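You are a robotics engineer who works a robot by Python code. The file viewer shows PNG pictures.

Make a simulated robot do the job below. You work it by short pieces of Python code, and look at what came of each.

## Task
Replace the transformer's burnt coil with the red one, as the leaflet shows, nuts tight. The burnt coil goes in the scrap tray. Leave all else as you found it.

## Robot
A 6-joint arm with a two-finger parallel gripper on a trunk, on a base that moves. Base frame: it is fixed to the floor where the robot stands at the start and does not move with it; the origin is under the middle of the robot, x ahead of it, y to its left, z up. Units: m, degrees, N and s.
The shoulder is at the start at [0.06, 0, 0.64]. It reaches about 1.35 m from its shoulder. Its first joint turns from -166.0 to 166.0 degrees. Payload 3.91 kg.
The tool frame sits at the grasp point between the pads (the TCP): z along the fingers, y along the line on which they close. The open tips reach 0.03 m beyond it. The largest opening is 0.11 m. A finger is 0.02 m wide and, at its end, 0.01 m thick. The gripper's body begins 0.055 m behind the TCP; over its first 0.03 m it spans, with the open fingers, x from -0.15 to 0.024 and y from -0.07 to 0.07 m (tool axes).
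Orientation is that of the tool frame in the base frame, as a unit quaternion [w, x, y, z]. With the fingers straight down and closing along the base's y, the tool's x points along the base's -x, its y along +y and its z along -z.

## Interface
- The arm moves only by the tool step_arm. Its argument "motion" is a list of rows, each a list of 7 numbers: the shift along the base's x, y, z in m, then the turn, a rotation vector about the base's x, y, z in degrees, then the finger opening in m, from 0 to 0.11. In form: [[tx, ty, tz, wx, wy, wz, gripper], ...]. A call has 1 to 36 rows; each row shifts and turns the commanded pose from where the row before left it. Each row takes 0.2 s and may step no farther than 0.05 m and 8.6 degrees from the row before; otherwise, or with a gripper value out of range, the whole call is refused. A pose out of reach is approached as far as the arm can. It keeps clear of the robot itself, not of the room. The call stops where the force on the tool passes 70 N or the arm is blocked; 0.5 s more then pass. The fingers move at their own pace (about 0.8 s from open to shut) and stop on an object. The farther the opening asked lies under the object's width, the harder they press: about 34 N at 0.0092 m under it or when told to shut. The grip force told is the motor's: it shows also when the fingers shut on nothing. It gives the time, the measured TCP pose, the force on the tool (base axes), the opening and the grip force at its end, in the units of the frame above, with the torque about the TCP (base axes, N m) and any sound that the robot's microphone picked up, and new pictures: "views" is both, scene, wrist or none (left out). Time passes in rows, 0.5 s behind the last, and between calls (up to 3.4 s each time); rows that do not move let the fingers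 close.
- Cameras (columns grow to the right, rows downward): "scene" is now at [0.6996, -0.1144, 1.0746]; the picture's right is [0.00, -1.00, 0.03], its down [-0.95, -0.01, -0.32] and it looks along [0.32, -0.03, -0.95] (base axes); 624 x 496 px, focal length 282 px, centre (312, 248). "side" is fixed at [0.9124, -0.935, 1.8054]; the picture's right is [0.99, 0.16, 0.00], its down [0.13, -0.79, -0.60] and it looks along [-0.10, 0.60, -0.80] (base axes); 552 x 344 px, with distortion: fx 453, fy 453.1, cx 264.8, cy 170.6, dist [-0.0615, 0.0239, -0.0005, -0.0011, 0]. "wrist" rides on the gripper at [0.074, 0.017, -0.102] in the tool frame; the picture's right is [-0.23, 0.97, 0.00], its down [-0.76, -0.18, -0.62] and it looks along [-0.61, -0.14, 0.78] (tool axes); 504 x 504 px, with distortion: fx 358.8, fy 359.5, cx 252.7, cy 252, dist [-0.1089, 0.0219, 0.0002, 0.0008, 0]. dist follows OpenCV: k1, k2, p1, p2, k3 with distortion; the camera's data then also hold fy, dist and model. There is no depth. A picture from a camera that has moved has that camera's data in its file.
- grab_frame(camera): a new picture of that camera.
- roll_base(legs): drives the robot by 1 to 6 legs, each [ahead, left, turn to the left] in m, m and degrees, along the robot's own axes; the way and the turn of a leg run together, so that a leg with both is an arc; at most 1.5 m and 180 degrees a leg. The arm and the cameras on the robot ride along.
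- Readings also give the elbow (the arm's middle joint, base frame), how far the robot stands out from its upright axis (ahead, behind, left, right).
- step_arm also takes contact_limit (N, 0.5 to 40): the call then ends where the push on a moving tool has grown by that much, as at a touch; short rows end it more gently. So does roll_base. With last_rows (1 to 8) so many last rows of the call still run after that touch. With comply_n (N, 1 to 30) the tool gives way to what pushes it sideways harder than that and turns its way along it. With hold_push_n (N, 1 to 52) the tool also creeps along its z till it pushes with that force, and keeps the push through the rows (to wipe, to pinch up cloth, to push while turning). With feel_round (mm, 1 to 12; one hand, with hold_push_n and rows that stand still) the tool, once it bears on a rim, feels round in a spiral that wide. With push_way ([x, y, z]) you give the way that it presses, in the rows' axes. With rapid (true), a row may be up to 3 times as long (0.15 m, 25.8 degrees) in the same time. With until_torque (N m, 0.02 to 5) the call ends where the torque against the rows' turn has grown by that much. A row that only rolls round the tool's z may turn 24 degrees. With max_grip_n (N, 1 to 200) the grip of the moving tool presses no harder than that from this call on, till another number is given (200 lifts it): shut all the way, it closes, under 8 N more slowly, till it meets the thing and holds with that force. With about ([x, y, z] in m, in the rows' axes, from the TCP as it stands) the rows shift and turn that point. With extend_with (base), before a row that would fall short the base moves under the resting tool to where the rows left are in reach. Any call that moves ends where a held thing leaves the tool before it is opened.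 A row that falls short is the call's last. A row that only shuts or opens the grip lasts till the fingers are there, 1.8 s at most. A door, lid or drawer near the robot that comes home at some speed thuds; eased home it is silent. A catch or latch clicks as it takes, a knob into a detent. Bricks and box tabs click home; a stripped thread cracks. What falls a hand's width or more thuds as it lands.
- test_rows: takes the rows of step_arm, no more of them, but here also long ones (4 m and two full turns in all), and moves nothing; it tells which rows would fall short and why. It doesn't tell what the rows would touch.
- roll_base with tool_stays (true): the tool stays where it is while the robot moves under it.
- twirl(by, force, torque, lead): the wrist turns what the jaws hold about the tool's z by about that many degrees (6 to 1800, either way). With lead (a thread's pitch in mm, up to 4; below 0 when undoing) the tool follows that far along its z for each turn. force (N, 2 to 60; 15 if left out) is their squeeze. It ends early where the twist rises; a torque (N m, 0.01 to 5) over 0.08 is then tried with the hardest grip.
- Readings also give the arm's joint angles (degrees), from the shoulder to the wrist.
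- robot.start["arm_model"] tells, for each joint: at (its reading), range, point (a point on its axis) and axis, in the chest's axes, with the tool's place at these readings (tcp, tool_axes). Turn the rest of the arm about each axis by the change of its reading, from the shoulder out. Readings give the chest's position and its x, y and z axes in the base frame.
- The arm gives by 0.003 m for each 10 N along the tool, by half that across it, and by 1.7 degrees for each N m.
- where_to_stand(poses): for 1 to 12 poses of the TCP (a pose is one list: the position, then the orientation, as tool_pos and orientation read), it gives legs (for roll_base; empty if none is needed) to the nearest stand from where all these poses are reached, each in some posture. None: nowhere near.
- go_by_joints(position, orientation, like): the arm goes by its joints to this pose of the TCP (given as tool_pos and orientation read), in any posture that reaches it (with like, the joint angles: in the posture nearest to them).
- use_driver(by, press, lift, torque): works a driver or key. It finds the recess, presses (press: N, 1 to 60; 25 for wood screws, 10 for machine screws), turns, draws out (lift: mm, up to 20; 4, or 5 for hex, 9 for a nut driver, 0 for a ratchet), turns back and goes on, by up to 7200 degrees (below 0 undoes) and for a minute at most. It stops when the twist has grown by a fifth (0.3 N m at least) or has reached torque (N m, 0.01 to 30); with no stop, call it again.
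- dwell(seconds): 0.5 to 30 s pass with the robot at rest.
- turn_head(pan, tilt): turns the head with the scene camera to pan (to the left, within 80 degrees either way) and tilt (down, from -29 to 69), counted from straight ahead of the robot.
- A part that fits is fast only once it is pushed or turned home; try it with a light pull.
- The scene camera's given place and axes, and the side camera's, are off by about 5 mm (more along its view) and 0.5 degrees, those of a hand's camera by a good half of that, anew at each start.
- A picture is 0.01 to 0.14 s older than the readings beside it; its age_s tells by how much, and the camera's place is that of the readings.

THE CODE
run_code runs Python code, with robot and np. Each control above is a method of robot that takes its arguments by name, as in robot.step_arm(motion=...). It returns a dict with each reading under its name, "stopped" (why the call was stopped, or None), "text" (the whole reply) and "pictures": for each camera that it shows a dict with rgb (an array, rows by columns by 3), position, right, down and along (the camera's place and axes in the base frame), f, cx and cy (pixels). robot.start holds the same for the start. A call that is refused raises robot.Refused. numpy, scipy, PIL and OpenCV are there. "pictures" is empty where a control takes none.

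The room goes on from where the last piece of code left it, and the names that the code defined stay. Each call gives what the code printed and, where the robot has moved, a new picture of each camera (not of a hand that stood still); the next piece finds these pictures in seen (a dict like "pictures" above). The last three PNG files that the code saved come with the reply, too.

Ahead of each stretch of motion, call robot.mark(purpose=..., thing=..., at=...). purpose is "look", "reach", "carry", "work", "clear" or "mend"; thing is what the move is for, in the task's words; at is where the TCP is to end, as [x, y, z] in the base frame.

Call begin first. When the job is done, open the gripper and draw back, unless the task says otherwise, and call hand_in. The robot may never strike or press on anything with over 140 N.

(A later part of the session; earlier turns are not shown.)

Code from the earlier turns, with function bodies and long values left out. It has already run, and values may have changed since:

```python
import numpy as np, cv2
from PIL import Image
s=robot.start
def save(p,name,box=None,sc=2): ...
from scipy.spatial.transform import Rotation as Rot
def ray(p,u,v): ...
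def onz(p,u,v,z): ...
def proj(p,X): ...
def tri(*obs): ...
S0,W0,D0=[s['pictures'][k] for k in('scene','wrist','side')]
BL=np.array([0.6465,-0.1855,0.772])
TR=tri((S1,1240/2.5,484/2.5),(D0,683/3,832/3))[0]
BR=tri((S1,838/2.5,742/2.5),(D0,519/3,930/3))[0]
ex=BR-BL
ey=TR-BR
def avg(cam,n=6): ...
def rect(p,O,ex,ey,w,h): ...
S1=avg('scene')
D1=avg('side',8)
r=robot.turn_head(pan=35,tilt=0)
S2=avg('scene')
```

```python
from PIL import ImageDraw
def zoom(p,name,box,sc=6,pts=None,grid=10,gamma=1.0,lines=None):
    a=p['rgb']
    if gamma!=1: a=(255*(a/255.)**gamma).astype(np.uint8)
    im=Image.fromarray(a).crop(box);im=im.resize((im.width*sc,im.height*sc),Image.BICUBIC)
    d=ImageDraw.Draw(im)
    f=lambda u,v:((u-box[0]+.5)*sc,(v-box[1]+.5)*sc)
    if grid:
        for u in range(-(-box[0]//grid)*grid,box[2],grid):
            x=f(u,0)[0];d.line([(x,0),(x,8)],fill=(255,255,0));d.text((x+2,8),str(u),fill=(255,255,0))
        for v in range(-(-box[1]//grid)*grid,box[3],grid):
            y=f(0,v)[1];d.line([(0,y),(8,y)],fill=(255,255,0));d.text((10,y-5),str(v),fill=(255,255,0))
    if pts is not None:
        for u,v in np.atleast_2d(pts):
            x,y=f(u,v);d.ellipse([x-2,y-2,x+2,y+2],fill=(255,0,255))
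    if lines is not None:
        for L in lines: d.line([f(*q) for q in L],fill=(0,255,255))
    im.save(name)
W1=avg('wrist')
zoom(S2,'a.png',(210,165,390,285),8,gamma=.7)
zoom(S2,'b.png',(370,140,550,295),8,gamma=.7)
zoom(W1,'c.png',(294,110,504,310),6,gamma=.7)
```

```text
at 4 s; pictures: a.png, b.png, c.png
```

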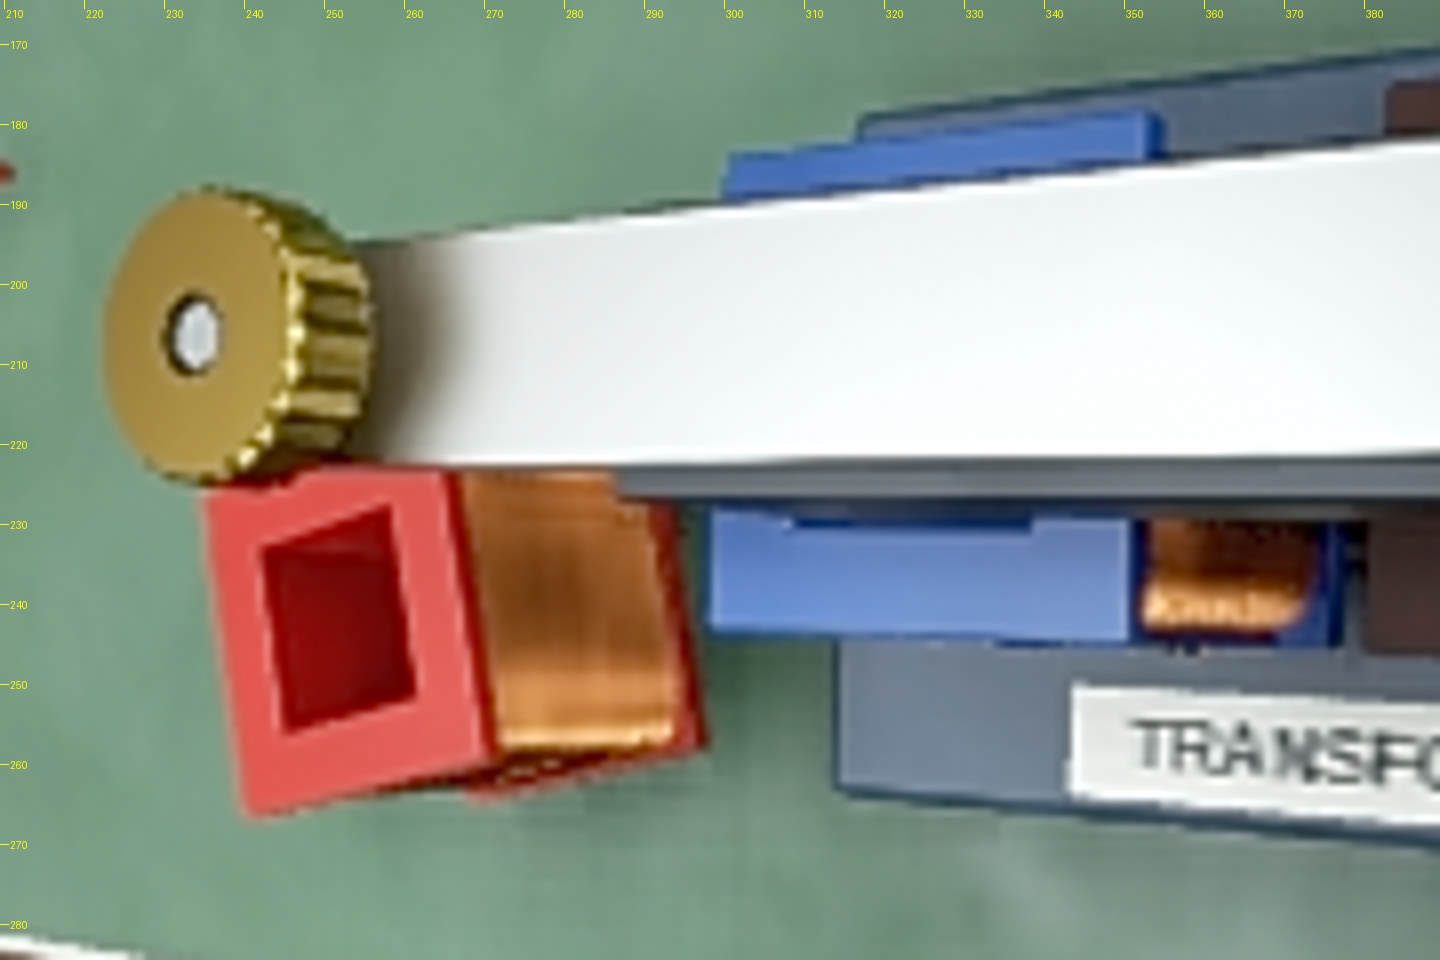

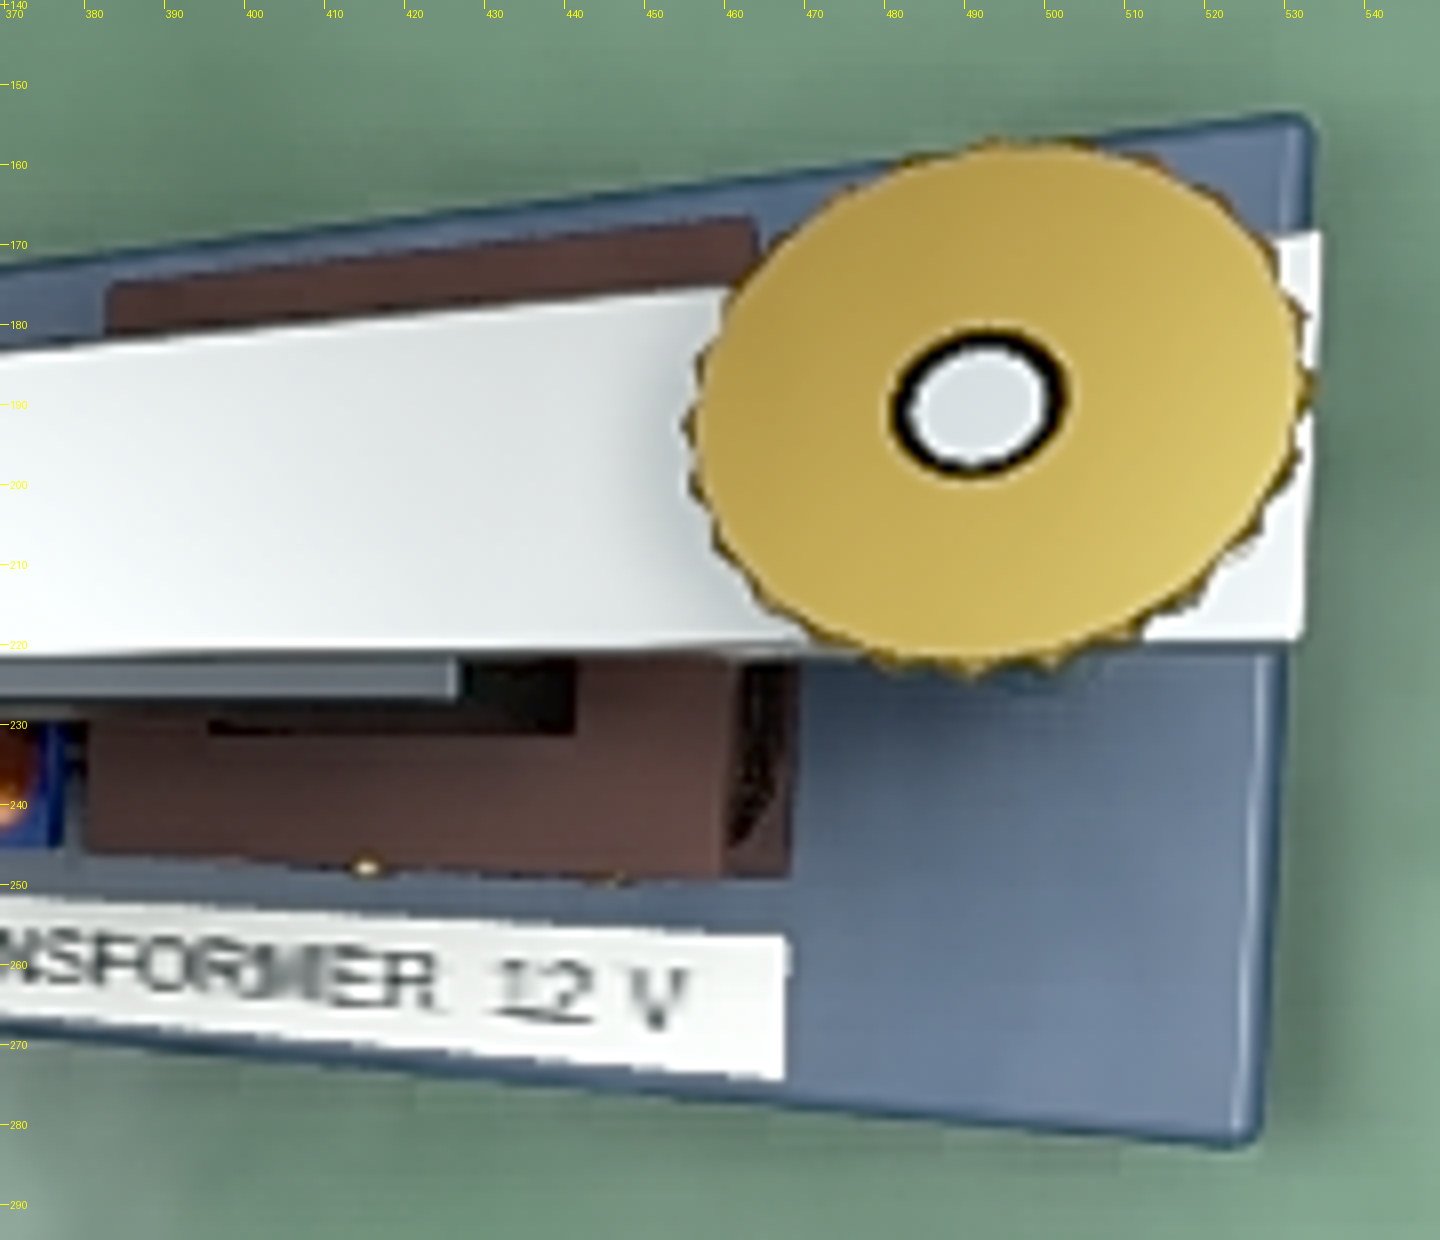

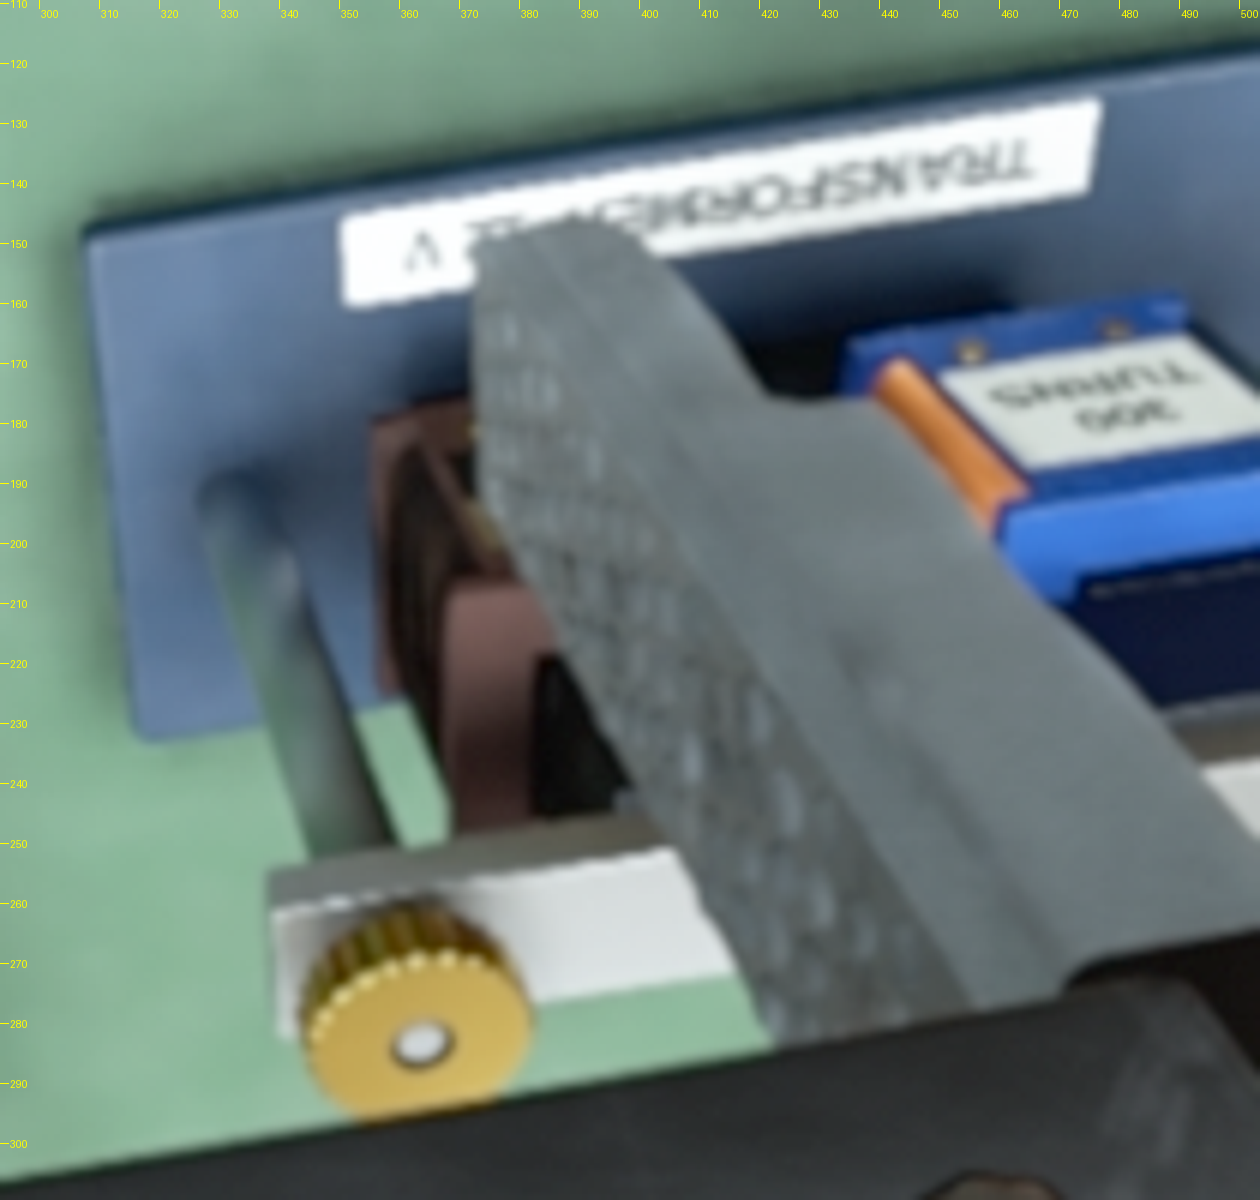

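```python
zoom(S0,'a.png',(0,270,280,420),6,gamma=.7)
zoom(D1,'b.png',(215,45,335,145),12,gamma=.7)
print('nutR',tri((S0,164.2,349.6),(W1,363.6,283.2),(S2,491.8,190)))
print('nutR',tri((W1,363.6,283.2),(S2,491.8,190)),tri((S0,164.2,349.6),(S2,491.8,190)),tri((S0,164.2,349.6),(W1,363.6,283.2)))
print('label r front',tri((S2,467.5,274.3),(W1,350.3,145.5),(S0,202,404.5)))
print('label r back',tri((S2,468,256.7),(W1,351,160.7),(S0,204,385)))
print('label l front',tri((S2,343,263.7),(W1,477,126),(S0,55,398)))
print('burnt top fr',tri((S2,459.5,248.8),(W1,367.5,208),(S0,169,391)))
print('blue top fr',tri((S2,350.5,244.5),(W1,460.5,194.5),(S0,43,386)))
print('bar top fr',tri((S2,532,219.3),(W1,339,261),(S0,205,374)))
print('nutL',tri((S2,233.8,206.3),(D1,253.8,58)))
```

```text
nutR (array([ 0.6964, -0.051 ,  0.925 ]), [0.0039, 0.0035, 0.0016])
nutR (array([ 0.6988, -0.0523,  0.9195]), [0.0007, 0.0007]) (array([ 0.6961, -0.0522,  0.9366]), [0.0005, 0.0005]) (array([ 0.6955, -0.0506,  0.9251]), [0.0036, 0.0036])
label r front (array([ 0.6455, -0.0264,  0.7787]), [0.0008, 0.0036, 0.0035])
label r back (array([ 0.6619, -0.0269,  0.7801]), [0.0008, 0.0038, 0.0038])
label l front (array([0.6514, 0.105 , 0.7796]), [0.0008, 0.0049, 0.0043])
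burnt top fr (array([ 0.6692, -0.0304,  0.8623]), [0.0013, 0.0044, 0.0043])
blue top fr (array([0.6728, 0.0511, 0.8638]), [0.0015, 0.0048, 0.0038])
bar top fr (array([ 0.6837, -0.0665,  0.9076]), [0.0014, 0.0032, 0.0038])
nutL (array([0.7072, 0.1391, 0.9216]), [0.0045, 0.0045])
at 4 s; pictures: a.png, b.png
```

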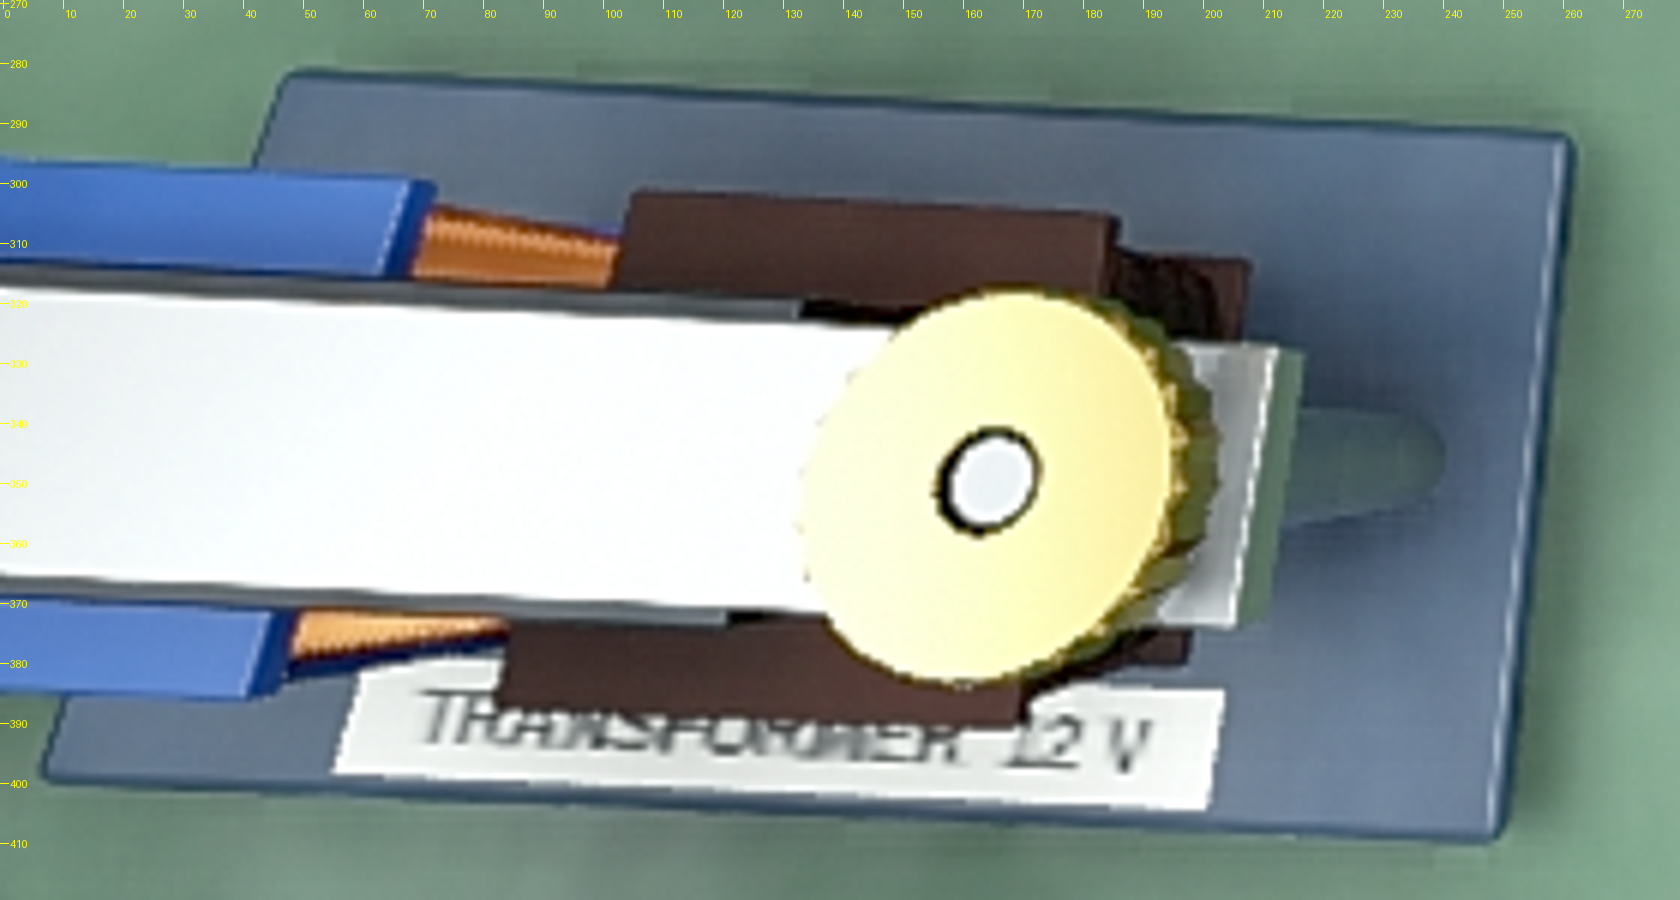

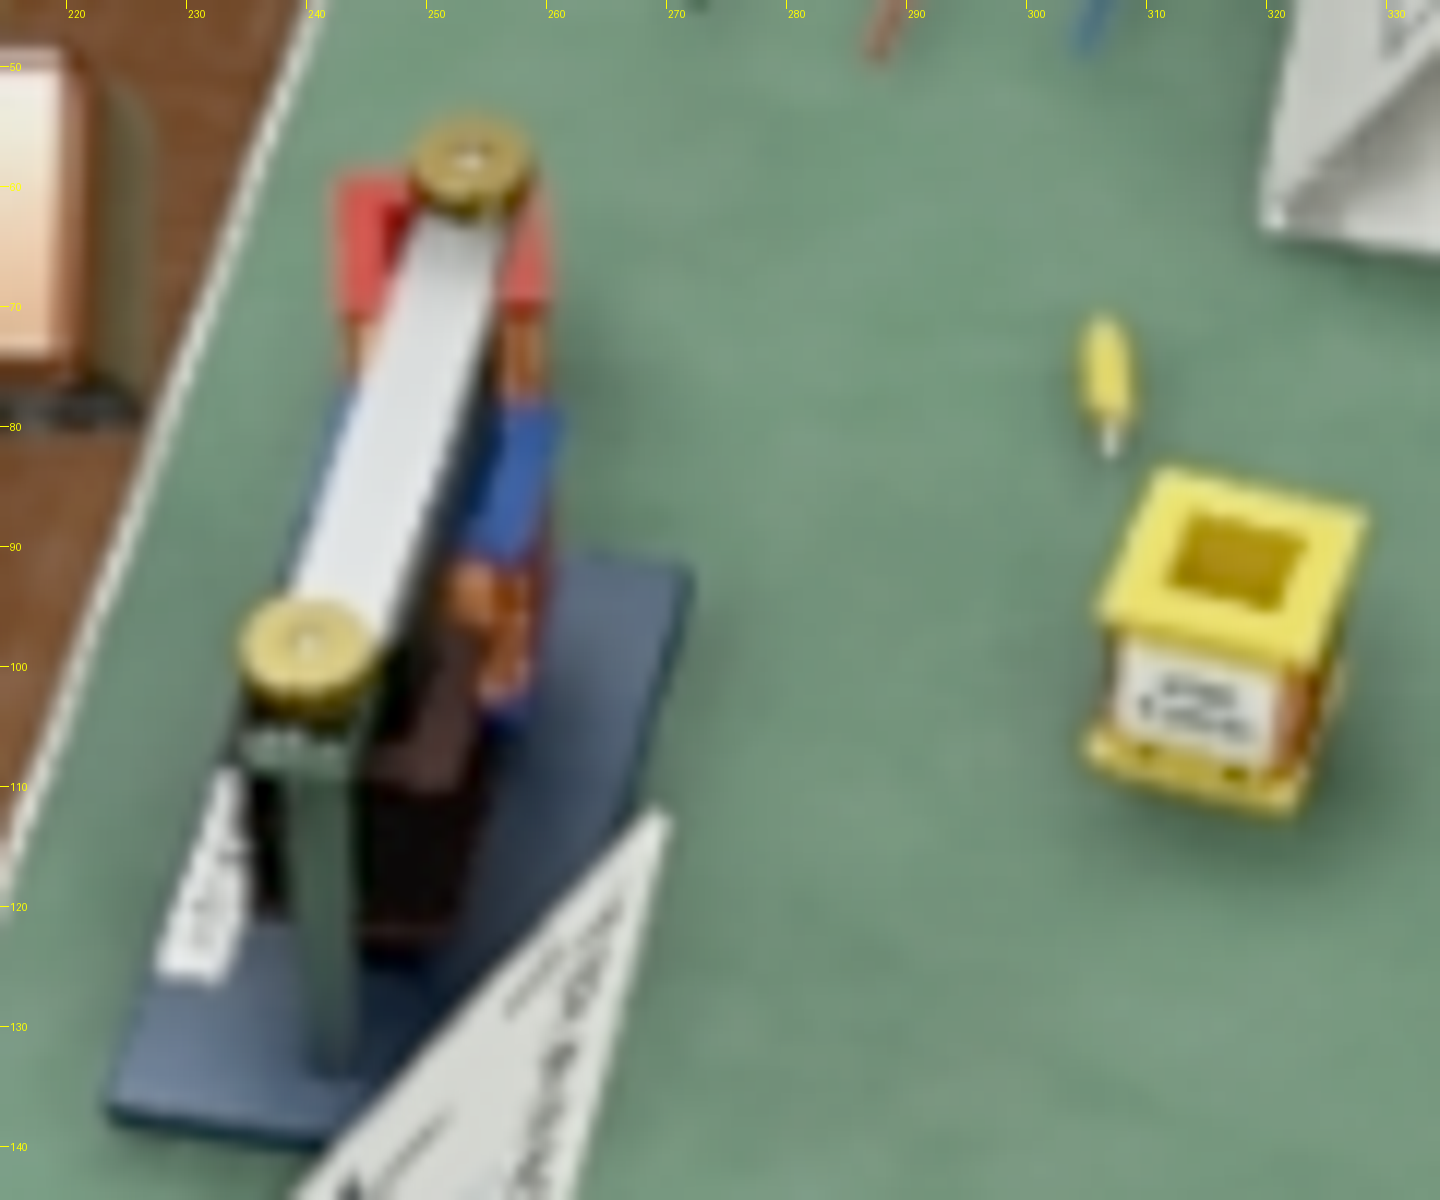

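```python
from scipy.optimize import least_squares
PIC={'S0':('scene',S0,0),'S1':('scene',S1,0),'S2':('scene',S2,0),'W1':('wrist',W1,0),'D1':('side',D1,2)}
OBS=[]
def ob(name,**kw):
    for k,v in kw.items():
        OBS[:]=[o for o in OBS if not(o[0]==name and o[1]==k)]
        OBS.append((name,k,v[0],v[1],v[2] if len(v)>2 else 0.6))
ob('nutR',S0=(164.2,349.6,.4),W1=(363.6,283.2,.4),S2=(491.8,190,.4),D1=(240.2,98.2))
ob('nutL',S2=(233.8,206.3,.4),D1=(253.7,57.8))
ob('lab_rf',S2=(467.5,274.3),W1=(350.3,145.5),S0=(200.5,404.2),D1=(227.5,125.7))
ob('lab_rb',S2=(468,256.7),W1=(351,160.7),S0=(203.3,384.5),D1=(233,126.4))
ob('lab_lf',S2=(343,263.7),W1=(477,126),S0=(55,398))
ob('lab_lb',S2=(343.5,250),W1=(474.7,141))
ob('burnt_fr',S2=(459.5,248.8),W1=(367.5,208),S0=(169,390.5))
ob('burnt_br',S2=(463.8,166.4),S0=(183.5,305.3))
ob('burnt_bl',S2=(382.6,174.8),S0=(104.8,301))
ob('blue_fr',S2=(350.5,244.5),W1=(460.5,194.5),S0=(40.5,386))
ob('blue_br',S2=(352.8,178.2),S0=(68,299.3))
ob('bar_fr',S2=(532,219.3),W1=(339,261),S0=(205,374))
ob('bar_br',S2=(534.6,168.3),S0=(212.3,327.2))
ob('leafBL',S0=(372.5,400,1),W1=(204,174.5,1))
ob('leafTR',S1=(495.7,193.2,1),D1=(227.3,277,1))
ob('leafBR',S1=(335,296.5,1),D1=(172.7,309.7,1))
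ob('leafFoot',S0=(367,219.3,1),D1=(283,179.8,1),S1=(31.5,77.7,1))
ob('y1',S0=(37.7,152.5,1),S2=(289,68.5,1),D1=(311,83.4))
ob('y2',S0=(63,111,1),S2=(295.3,18.5,1),D1=(328.4,87.2))
ob('y3',S0=(112.5,119.5,1),S2=(337,4,1),D1=(323.7,98.7))
ob('y4',S0=(91,162,1),S2=(330,59.5,1),D1=(306,95))
ob('plug',S0=(19,190.5,1),S2=(279.5,112.5,1),D1=(307,82.3))
CAL={c:np.zeros(6) for c in('scene','wrist','side')};G0=np.zeros(3)
def corr(p,cam,cal=None,g=None):
    c=(cal or CAL)[cam];M=np.array([p['right'],p['down'],p['along']]).T
    U,_,Vt=np.linalg.svd(M);M=U@Vt
    q=dict(p);pos=np.array(p['position'])+M@c[:3];M=M@Rot.from_rotvec(c[3:]).as_matrix()
    if g is not None:
        Rg=Rot.from_rotvec(g[3:]).as_matrix();pos=pos+g[:3];M=Rg@M
    q['position']=pos;q['right'],q['down'],q['along']=M.T;return q
def fproj(p,X):
    Xc=(np.array(X)-p['position'])@np.array([p['right'],p['down'],p['along']]).T
    x=Xc[...,0]/Xc[...,2];y=Xc[...,1]/Xc[...,2];r2=x*x+y*y
    k1,k2,p1,p2,k3=p.get('dist',np.zeros(5));g=1+k1*r2+k2*r2**2+k3*r2**3
    xd=x*g+2*p1*x*y+p2*(r2+2*x*x);yd=y*g+p1*(r2+2*y*y)+2*p2*x*y
    return np.stack([xd*p['f']+p['cx'],yd*p.get('fy',p['f'])+p['cy']],-1)
PT={};GP={}
def BA(verbose=True,extra=None):
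    global G0
    names=sorted({o[0] for o in OBS if sum(q[0]==o[0] for q in OBS)>1});cams=['scene','wrist','side']
    obs=[o for o in OBS if o[0] in names];pk=[k for k in PIC if PIC[k][0]!='side']
    X0=[tri(*[(corr(PIC[o[1]][1],PIC[o[1]][0]),o[2],o[3]) for o in obs if o[0]==n])[0] for n in names]
    sig=np.array([.004,.004,.008,.009,.009,.009]*3);sig[6:12]*=.55
    sp=np.tile([.00025]*3+[.0008]*3,len(pk))
    def un(x):
        cal={c:x[6*i:6*i+6] for i,c in enumerate(cams)};g=x[18:21]
        gp={k:x[21+6*i:27+6*i].copy() for i,k in enumerate(pk)}
        for k in pk:
            if PIC[k][2]==0: gp[k]+=np.array([g[0],g[1],0,0,0,g[2]])
        return cal,g,gp,dict(zip(names,x[21+6*len(pk):].reshape(-1,3)))
    def f(x):
        cal,g,gp,P=un(x);C={k:corr(v[1],v[0],cal,gp.get(k)) for k,v in PIC.items()}
        r=[(fproj(C[o[1]],P[o[0]])-o[2:4])/o[4] for o in obs]
        e=extra(P) if extra else []
        return np.concatenate(r+[x[:18]/sig,g/[.003,.003,.004],x[21:21+6*len(pk)]/sp,e])
    x0=np.concatenate([CAL[c] for c in cams]+[G0,np.zeros(6*len(pk))]+X0)
    so=least_squares(f,x0,loss='soft_l1',f_scale=2,x_scale=.001)
    cal,G0,gp,P=un(so.x);CAL.update(cal);PT.update(P);GP.update(gp)
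    sd=np.sqrt(np.diag(np.linalg.inv(so.jac.T@so.jac)))
    if verbose:
        for i,c in enumerate(cams):print(c,(cal[c][:3]*1e3).round(1),np.degrees(cal[c][3:]).round(2),'sd',(sd[6*i:6*i+3]*1e3).round(1))
        print('G0',G0,'cost',so.cost,len(obs))
        for i,n in enumerate(names):print(n,P[n],(sd[21+6*len(pk)+3*i:][:3]*1e3).round(1))
        for i,o in enumerate(obs):
            if np.linalg.norm(so.fun[2*i:2*i+2])>2.2:print('bad',o,so.fun[2*i:2*i+2]*o[4])
def C(k): return corr(PIC[k][1],PIC[k][0],g=GP.get(k))
def ex1(P):
    return [(P['nutL'][2]-P['nutR'][2])/.0005]+[(P[k][2]-P['lab_rf'][2])/.0003 for k in('lab_rb','lab_lf','lab_lb')]+[(P[k][2]-P['burnt_fr'][2])/.0003 for k in('burnt_br','burnt_bl','blue_fr','blue_br')]+[(P[k][2]-P['y1'][2])/.0003 for k in('y2','y3','y4')]+[(P[k][2]-P['leafBL'][2])/.001 for k in('leafBR','leafFoot')]
BA(extra=ex1)
zt=PT['y1'][2]
for uv in[(234.8,226),(240,267),(269.5,260),(242,233),(258.3,227.3),(261.5,251.3),(245,256)]:print(onz(C('S2'),*uv,zt))
for uv in[(364,78),(378,183),(516,76)]:print('tray',onz(C('S0'),*uv,.80))
for uv in[(293,177),(351,180),(352,247),(289,241)]:print('trayD',onz(C('D1'),*uv,.80))
print(onz(C('D1'),270,111.8,PT['leafTR'][2]))
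```

```text
scene [0.3 1.8 4.8] [ 0.05  0.02 -0.34] sd [1.3 2.2 1.2]
wrist [ 2.9  0.1 -2.3] [0.   0.15 0.13] sd [1.7 1.7 2.1]
side [-1.7  0.8  0.2] [-0.4  -0.19  0.22] sd [3.6 3.8 7.4]
G0 [0.0009 0.0005 0.0021] cost 11.949319374721501 60
bar_br [ 0.7082 -0.0651  0.9062] [3.5 3.4 2.6]
bar_fr [ 0.6844 -0.0642  0.9066] [3.4 3.4 2.4]
blue_br [0.7285 0.0519 0.862 ] [3.7 4.1 2.8]
blue_fr [0.6727 0.0536 0.8621] [3.5 4.2 2.8]
burnt_bl [0.7276 0.0261 0.862 ] [3.7 4.  2.8]
burnt_br [ 0.7252 -0.03    0.862 ] [3.6 3.6 2.8]
burnt_fr [ 0.67   -0.0285  0.862 ] [3.5 3.7 2.8]
lab_lb [0.6677 0.1069 0.7772] [3.7 4.7 3.7]
lab_lf [0.6514 0.1072 0.7772] [3.6 4.7 3.7]
lab_rb [ 0.663  -0.0243  0.7773] [3.5 3.8 3.7]
lab_rf [ 0.6464 -0.0239  0.7772] [3.5 3.8 3.7]
leafBL [ 0.6485 -0.1838  0.7671] [3.5 3.3 3.6]
leafBR [ 0.6353 -0.6051  0.7672] [4.2 4.8 3.6]
leafFoot [ 0.8396 -0.1895  0.7668] [4.  3.3 3.7]
leafTR [ 0.7855 -0.6121  1.0268] [3.7 4.4 2.5]
nutL [0.7034 0.1275 0.9239] [3.7 4.8 2.2]
nutR [ 0.6968 -0.0489  0.9239] [3.5 3.5 2.2]
plug [0.8666 0.2191 0.7664] [4.7 6.5 5. ]
y1 [0.8825 0.1591 0.8173] [4.4 5.  3.2]
y2 [0.9374 0.1497 0.8173] [4.6 4.9 3.2]
y3 [0.9273 0.0945 0.8173] [4.5 4.5 3.2]
y4 [0.8723 0.1031 0.8173] [4.3 4.5 3.2]
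[0.6995 0.2547 0.8173]
[0.6434 0.2435 0.8173]
[0.6546 0.189  0.8173]
[0.6895 0.24   0.8173]
[0.696  0.209  0.8173]
[0.6652 0.203  0.8173]
[0.6586 0.2337 0.8173]
tray [ 1.022  -0.1883  0.8   ]
tray [ 0.8685 -0.1959  0.8   ]
tray [ 1.0357 -0.3906  0.8   ]
trayD [ 0.8681 -0.2034  0.8   ]
trayD [ 1.0261 -0.1893  0.8   ]
trayD [ 1.0378 -0.3933  0.8   ]
trayD [ 0.8819 -0.4003  0.8   ]
[ 0.8009 -0.1867  1.0268]
at 4 s; pictures: none, as the robot has not moved
```

```python
AM=s['arm_model']
def fk(q,chest,heading):
    pts=np.array(AM['point']+[AM['tcp']],float);ax=np.array(AM['axis'],float);T=np.array(AM['tool_axes']).T
    for i in range(7):
        if i==2: continue
        R=Rot.from_rotvec(ax[i]/np.linalg.norm(ax[i])*np.radians(q[i]-AM['at'][i])).as_matrix()
        pts[i+1:]=(pts[i+1:]-pts[i])@R.T+pts[i];ax[i+1:]=ax[i+1:]@R.T;T=R@T
    H=Rot.from_euler('z',heading,degrees=True).as_matrix()
    return pts@H.T+chest,H@T
RD=Rot.from_matrix(np.diag([-1.,1,-1]))
def RY(psi): return Rot.from_euler('z',psi,degrees=True)*RD
def ik(p,psi,chest,heading):
    def f(q):
        P,T=fk(q,chest,heading);return np.r_[P[-1]-p,(Rot.from_matrix(T)*RY(psi).inv()).as_rotvec(),q[2]]
    return least_squares(f,[20,10,0,80,0,85,-psi-20]).x
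def segd(a,b,c):
    t=np.clip((c-a)@(b-a)/((b-a)@(b-a)),0,1);return np.linalg.norm(a+t*(b-a)-c)
edge=np.linspace([.80,-.187,1.03],[.786,-.61,1.03],60)
for bx,by,th in[(.142,.238,0),(.168,.334,-10),(.188,.379,-15),(.211,.423,-20),(.2,.24,0),(.205,.247,-20),(.232,.288,-25)]:
    ch=np.array([bx+.064*np.cos(np.radians(th)),by+.064*np.sin(np.radians(th)),.64])
    q=ik(np.array([.97,-.245,.84]),90,ch,th);P,_=fk(q,ch,th)
    print(bx,by,th,q.round(),min(segd(P[4],P[5],c) for c in edge).round(3), ik(np.array([.677,.22,.835]),101,ch,th).round(), ik(np.array([.697,-.05,.94]),90,ch,th).round())
```

```text
0.142 0.238 0 [  32.   33.   -0.   69.   -0.   78. -122.] 0.066 [   2.   -8.    0.  124.    0.   64. -103.] [  30.   -2.   -0.  106.   -0.   76. -120.]
0.168 0.334 -10 [  27.   36.   -0.   64.   -0.   80. -127.] 0.072 [   3.  -10.   -0.  125.    0.   65. -114.] [  29.    1.    0.  103.   -0.   76. -129.]
0.188 0.379 -15 [  25.   37.    0.   62.   -0.   81. -130.] 0.077 [   3.  -10.    0.  126.    0.   65. -119.] [  28.    2.   -0.  102.   -0.   76. -133.]
0.211 0.423 -20 [  23.   39.    0.   60.   -0.   82. -133.] 0.082 [   4.  -11.    0.  126.    0.   65. -125.] [  27.    3.    0.  101.   -0.   76. -137.]
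0.2 0.24 0 [  34.   28.    0.   77.   -0.   75. -124.] 0.077 [   3.  -14.    0.  129.    0.   65. -104.] [  34.   -6.    0.  111.   -0.   76. -124.]
0.205 0.247 -20 [  14.   27.   -0.   79.   -0.   74. -124.] 0.077 [ -19.  -14.   -0.  129.    0.   65. -102.] [  12.   -7.    0.  111.   -0.   76. -122.]
0.232 0.288 -25 [  12.   27.   -0.   79.   -0.   74. -127.] 0.082 [ -19.  -17.   -0.  131.    0.   66. -107.] [  12.   -7.   -0.  111.   -0.   76. -127.]
at 4 s; pictures: none, as the robot has not moved
```

```python
def show(r):
    print({k:r.get(k) for k in('stopped','time_s','tool_pos','orientation','ft_force','moment','finger_gap','finger_force','joint angles')})
    known=('time_s','tool_pos','orientation','ft_force','moment','finger_gap','finger_force','joint angles','elbow','robot x','stands out','chest','head pan')
    for l in r['text'].split('\n'):
        if not l.startswith(known): print('  >',l)
robot.mark(purpose='reach',thing='left nut',at=[0.703,0.128,1.026])
r=robot.roll_base(legs=[[0.136,0.456,-19.8]])
print(r['text'])
r=robot.turn_head(pan=0,tilt=22)
print(r['text'])
```

```text
time_s: 6.5
tool_pos: [0.7001, 0.1298, 1.026]
orientation: [0.0, 0.172, 0.985, 0.0]
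ft_force: [0.0, 0.4, 0.7]
moment: [0.03, 0.02, 0.01]
finger_gap: 0.1098
finger_force: 0.0
joint angles: [12.6, -8.2, 0.0, 103.1, 0.0, 85.0, -12.6]
elbow: [0.2352, 0.4252, 1.2332]
robot x, y, heading: [0.2112, 0.4243, -19.8]
stands out: [0.688, 0.305, 0.305, 0.305]
chest position: [0.2689, 0.4044, 0.6387]
chest axes: [[0.9403, -0.3403, -0.0022], [0.3403, 0.9403, 0.0005], [0.0019, -0.0012, 1.0]]
head pan, tilt: [35.0, -0.1]
time_s: 7.9
tool_pos: [0.7003, 0.1299, 1.0259]
orientation: [0.0, 0.172, 0.985, 0.0]
ft_force: [0.4, 0.6, 0.0]
moment: [0.02, -0.03, 0.02]
finger_gap: 0.1098
finger_force: 0.0
joint angles: [12.6, -8.1, 0.0, 103.1, 0.0, 85.0, -12.6]
elbow: [0.2352, 0.4252, 1.2332]
robot x, y, heading: [0.2111, 0.4242, -19.8]
stands out: [0.676, 0.305, 0.305, 0.305]
chest position: [0.2688, 0.4044, 0.6387]
chest axes: [[0.9403, -0.3402, -0.0023], [0.3402, 0.9403, 0.0003], [0.0021, -0.0011, 1.0]]
head pan, tilt: [0.0, 22.0]
at 8 s; pictures: scene, wrist, side
```

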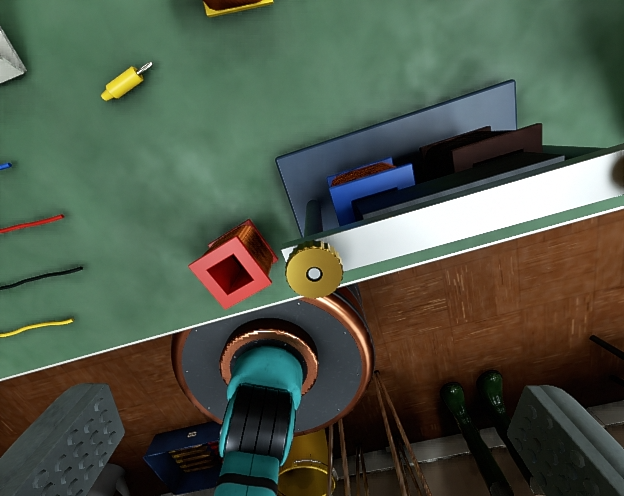

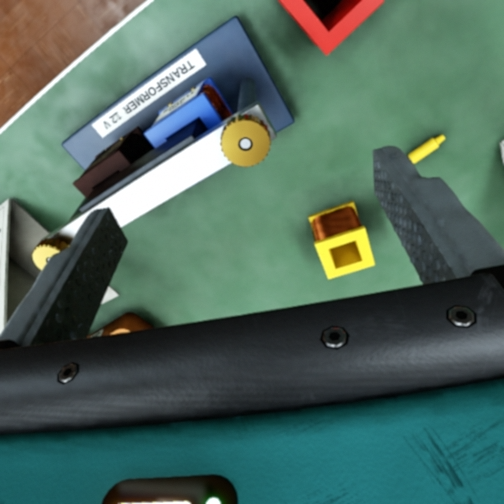

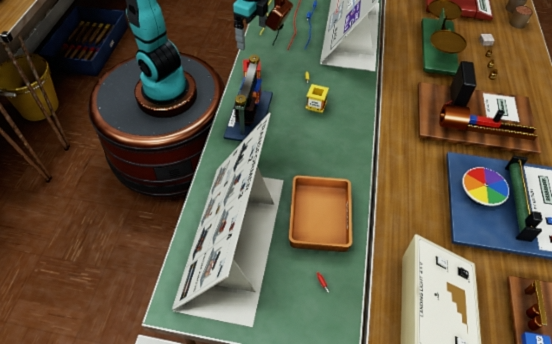

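```python
POSE={}
def snap(n,side=False):
    global r
    r=robot.grab_frame(camera='scene') if False else r
    PIC['S%d'%n]=('scene',avg('scene',4),1);PIC['W%d'%n]=('wrist',avg('wrist',4),1);POSE[n]=r
    return PIC['S%d'%n][1],PIC['W%d'%n][1]
S3,W3=snap(3)
print({k:v for k,v in S3.items() if k!='rgb'});print({k:v for k,v in W3.items() if k!='rgb'})
print(robot.grab_frame(camera='scene').keys())
zoom(S3,'a.png',(180,145,430,320),7,gamma=.7)
zoom(W3,'b.png',(50,0,400,290),5,gamma=.7)
zoom(S3,'c.png',(400,65,624,230),7,gamma=.6)
```

```text
{'position': array([0.7691, 0.1049, 1.059 ]), 'right': array([-0.3403, -0.9403, -0.0009]), 'down': array([-0.8713,  0.315 ,  0.3763]), 'along': array([-0.3536,  0.1289, -0.9265]), 'f': 281.5, 'cx': 312.0, 'cy': 248.0, 'age_s': 0.045}
{'position': array([0.6363, 0.1712, 1.128 ]), 'right': array([0.5444, 0.8388, 0.0021]), 'down': array([ 0.6569, -0.4279,  0.6208]), 'along': array([ 0.5217, -0.3365, -0.7839]), 'f': 358.8, 'cx': 252.7, 'cy': 252.0, 'fy': 359.5, 'dist': array([-0.1089,  0.0219,  0.0002,  0.0008,  0.    ]), 'model': 'radial', 'age_s': 0.023}
dict_keys(['stopped', 'text', 'taken', 'pictures'])
at 8 s; pictures: a.png, b.png, c.png
```

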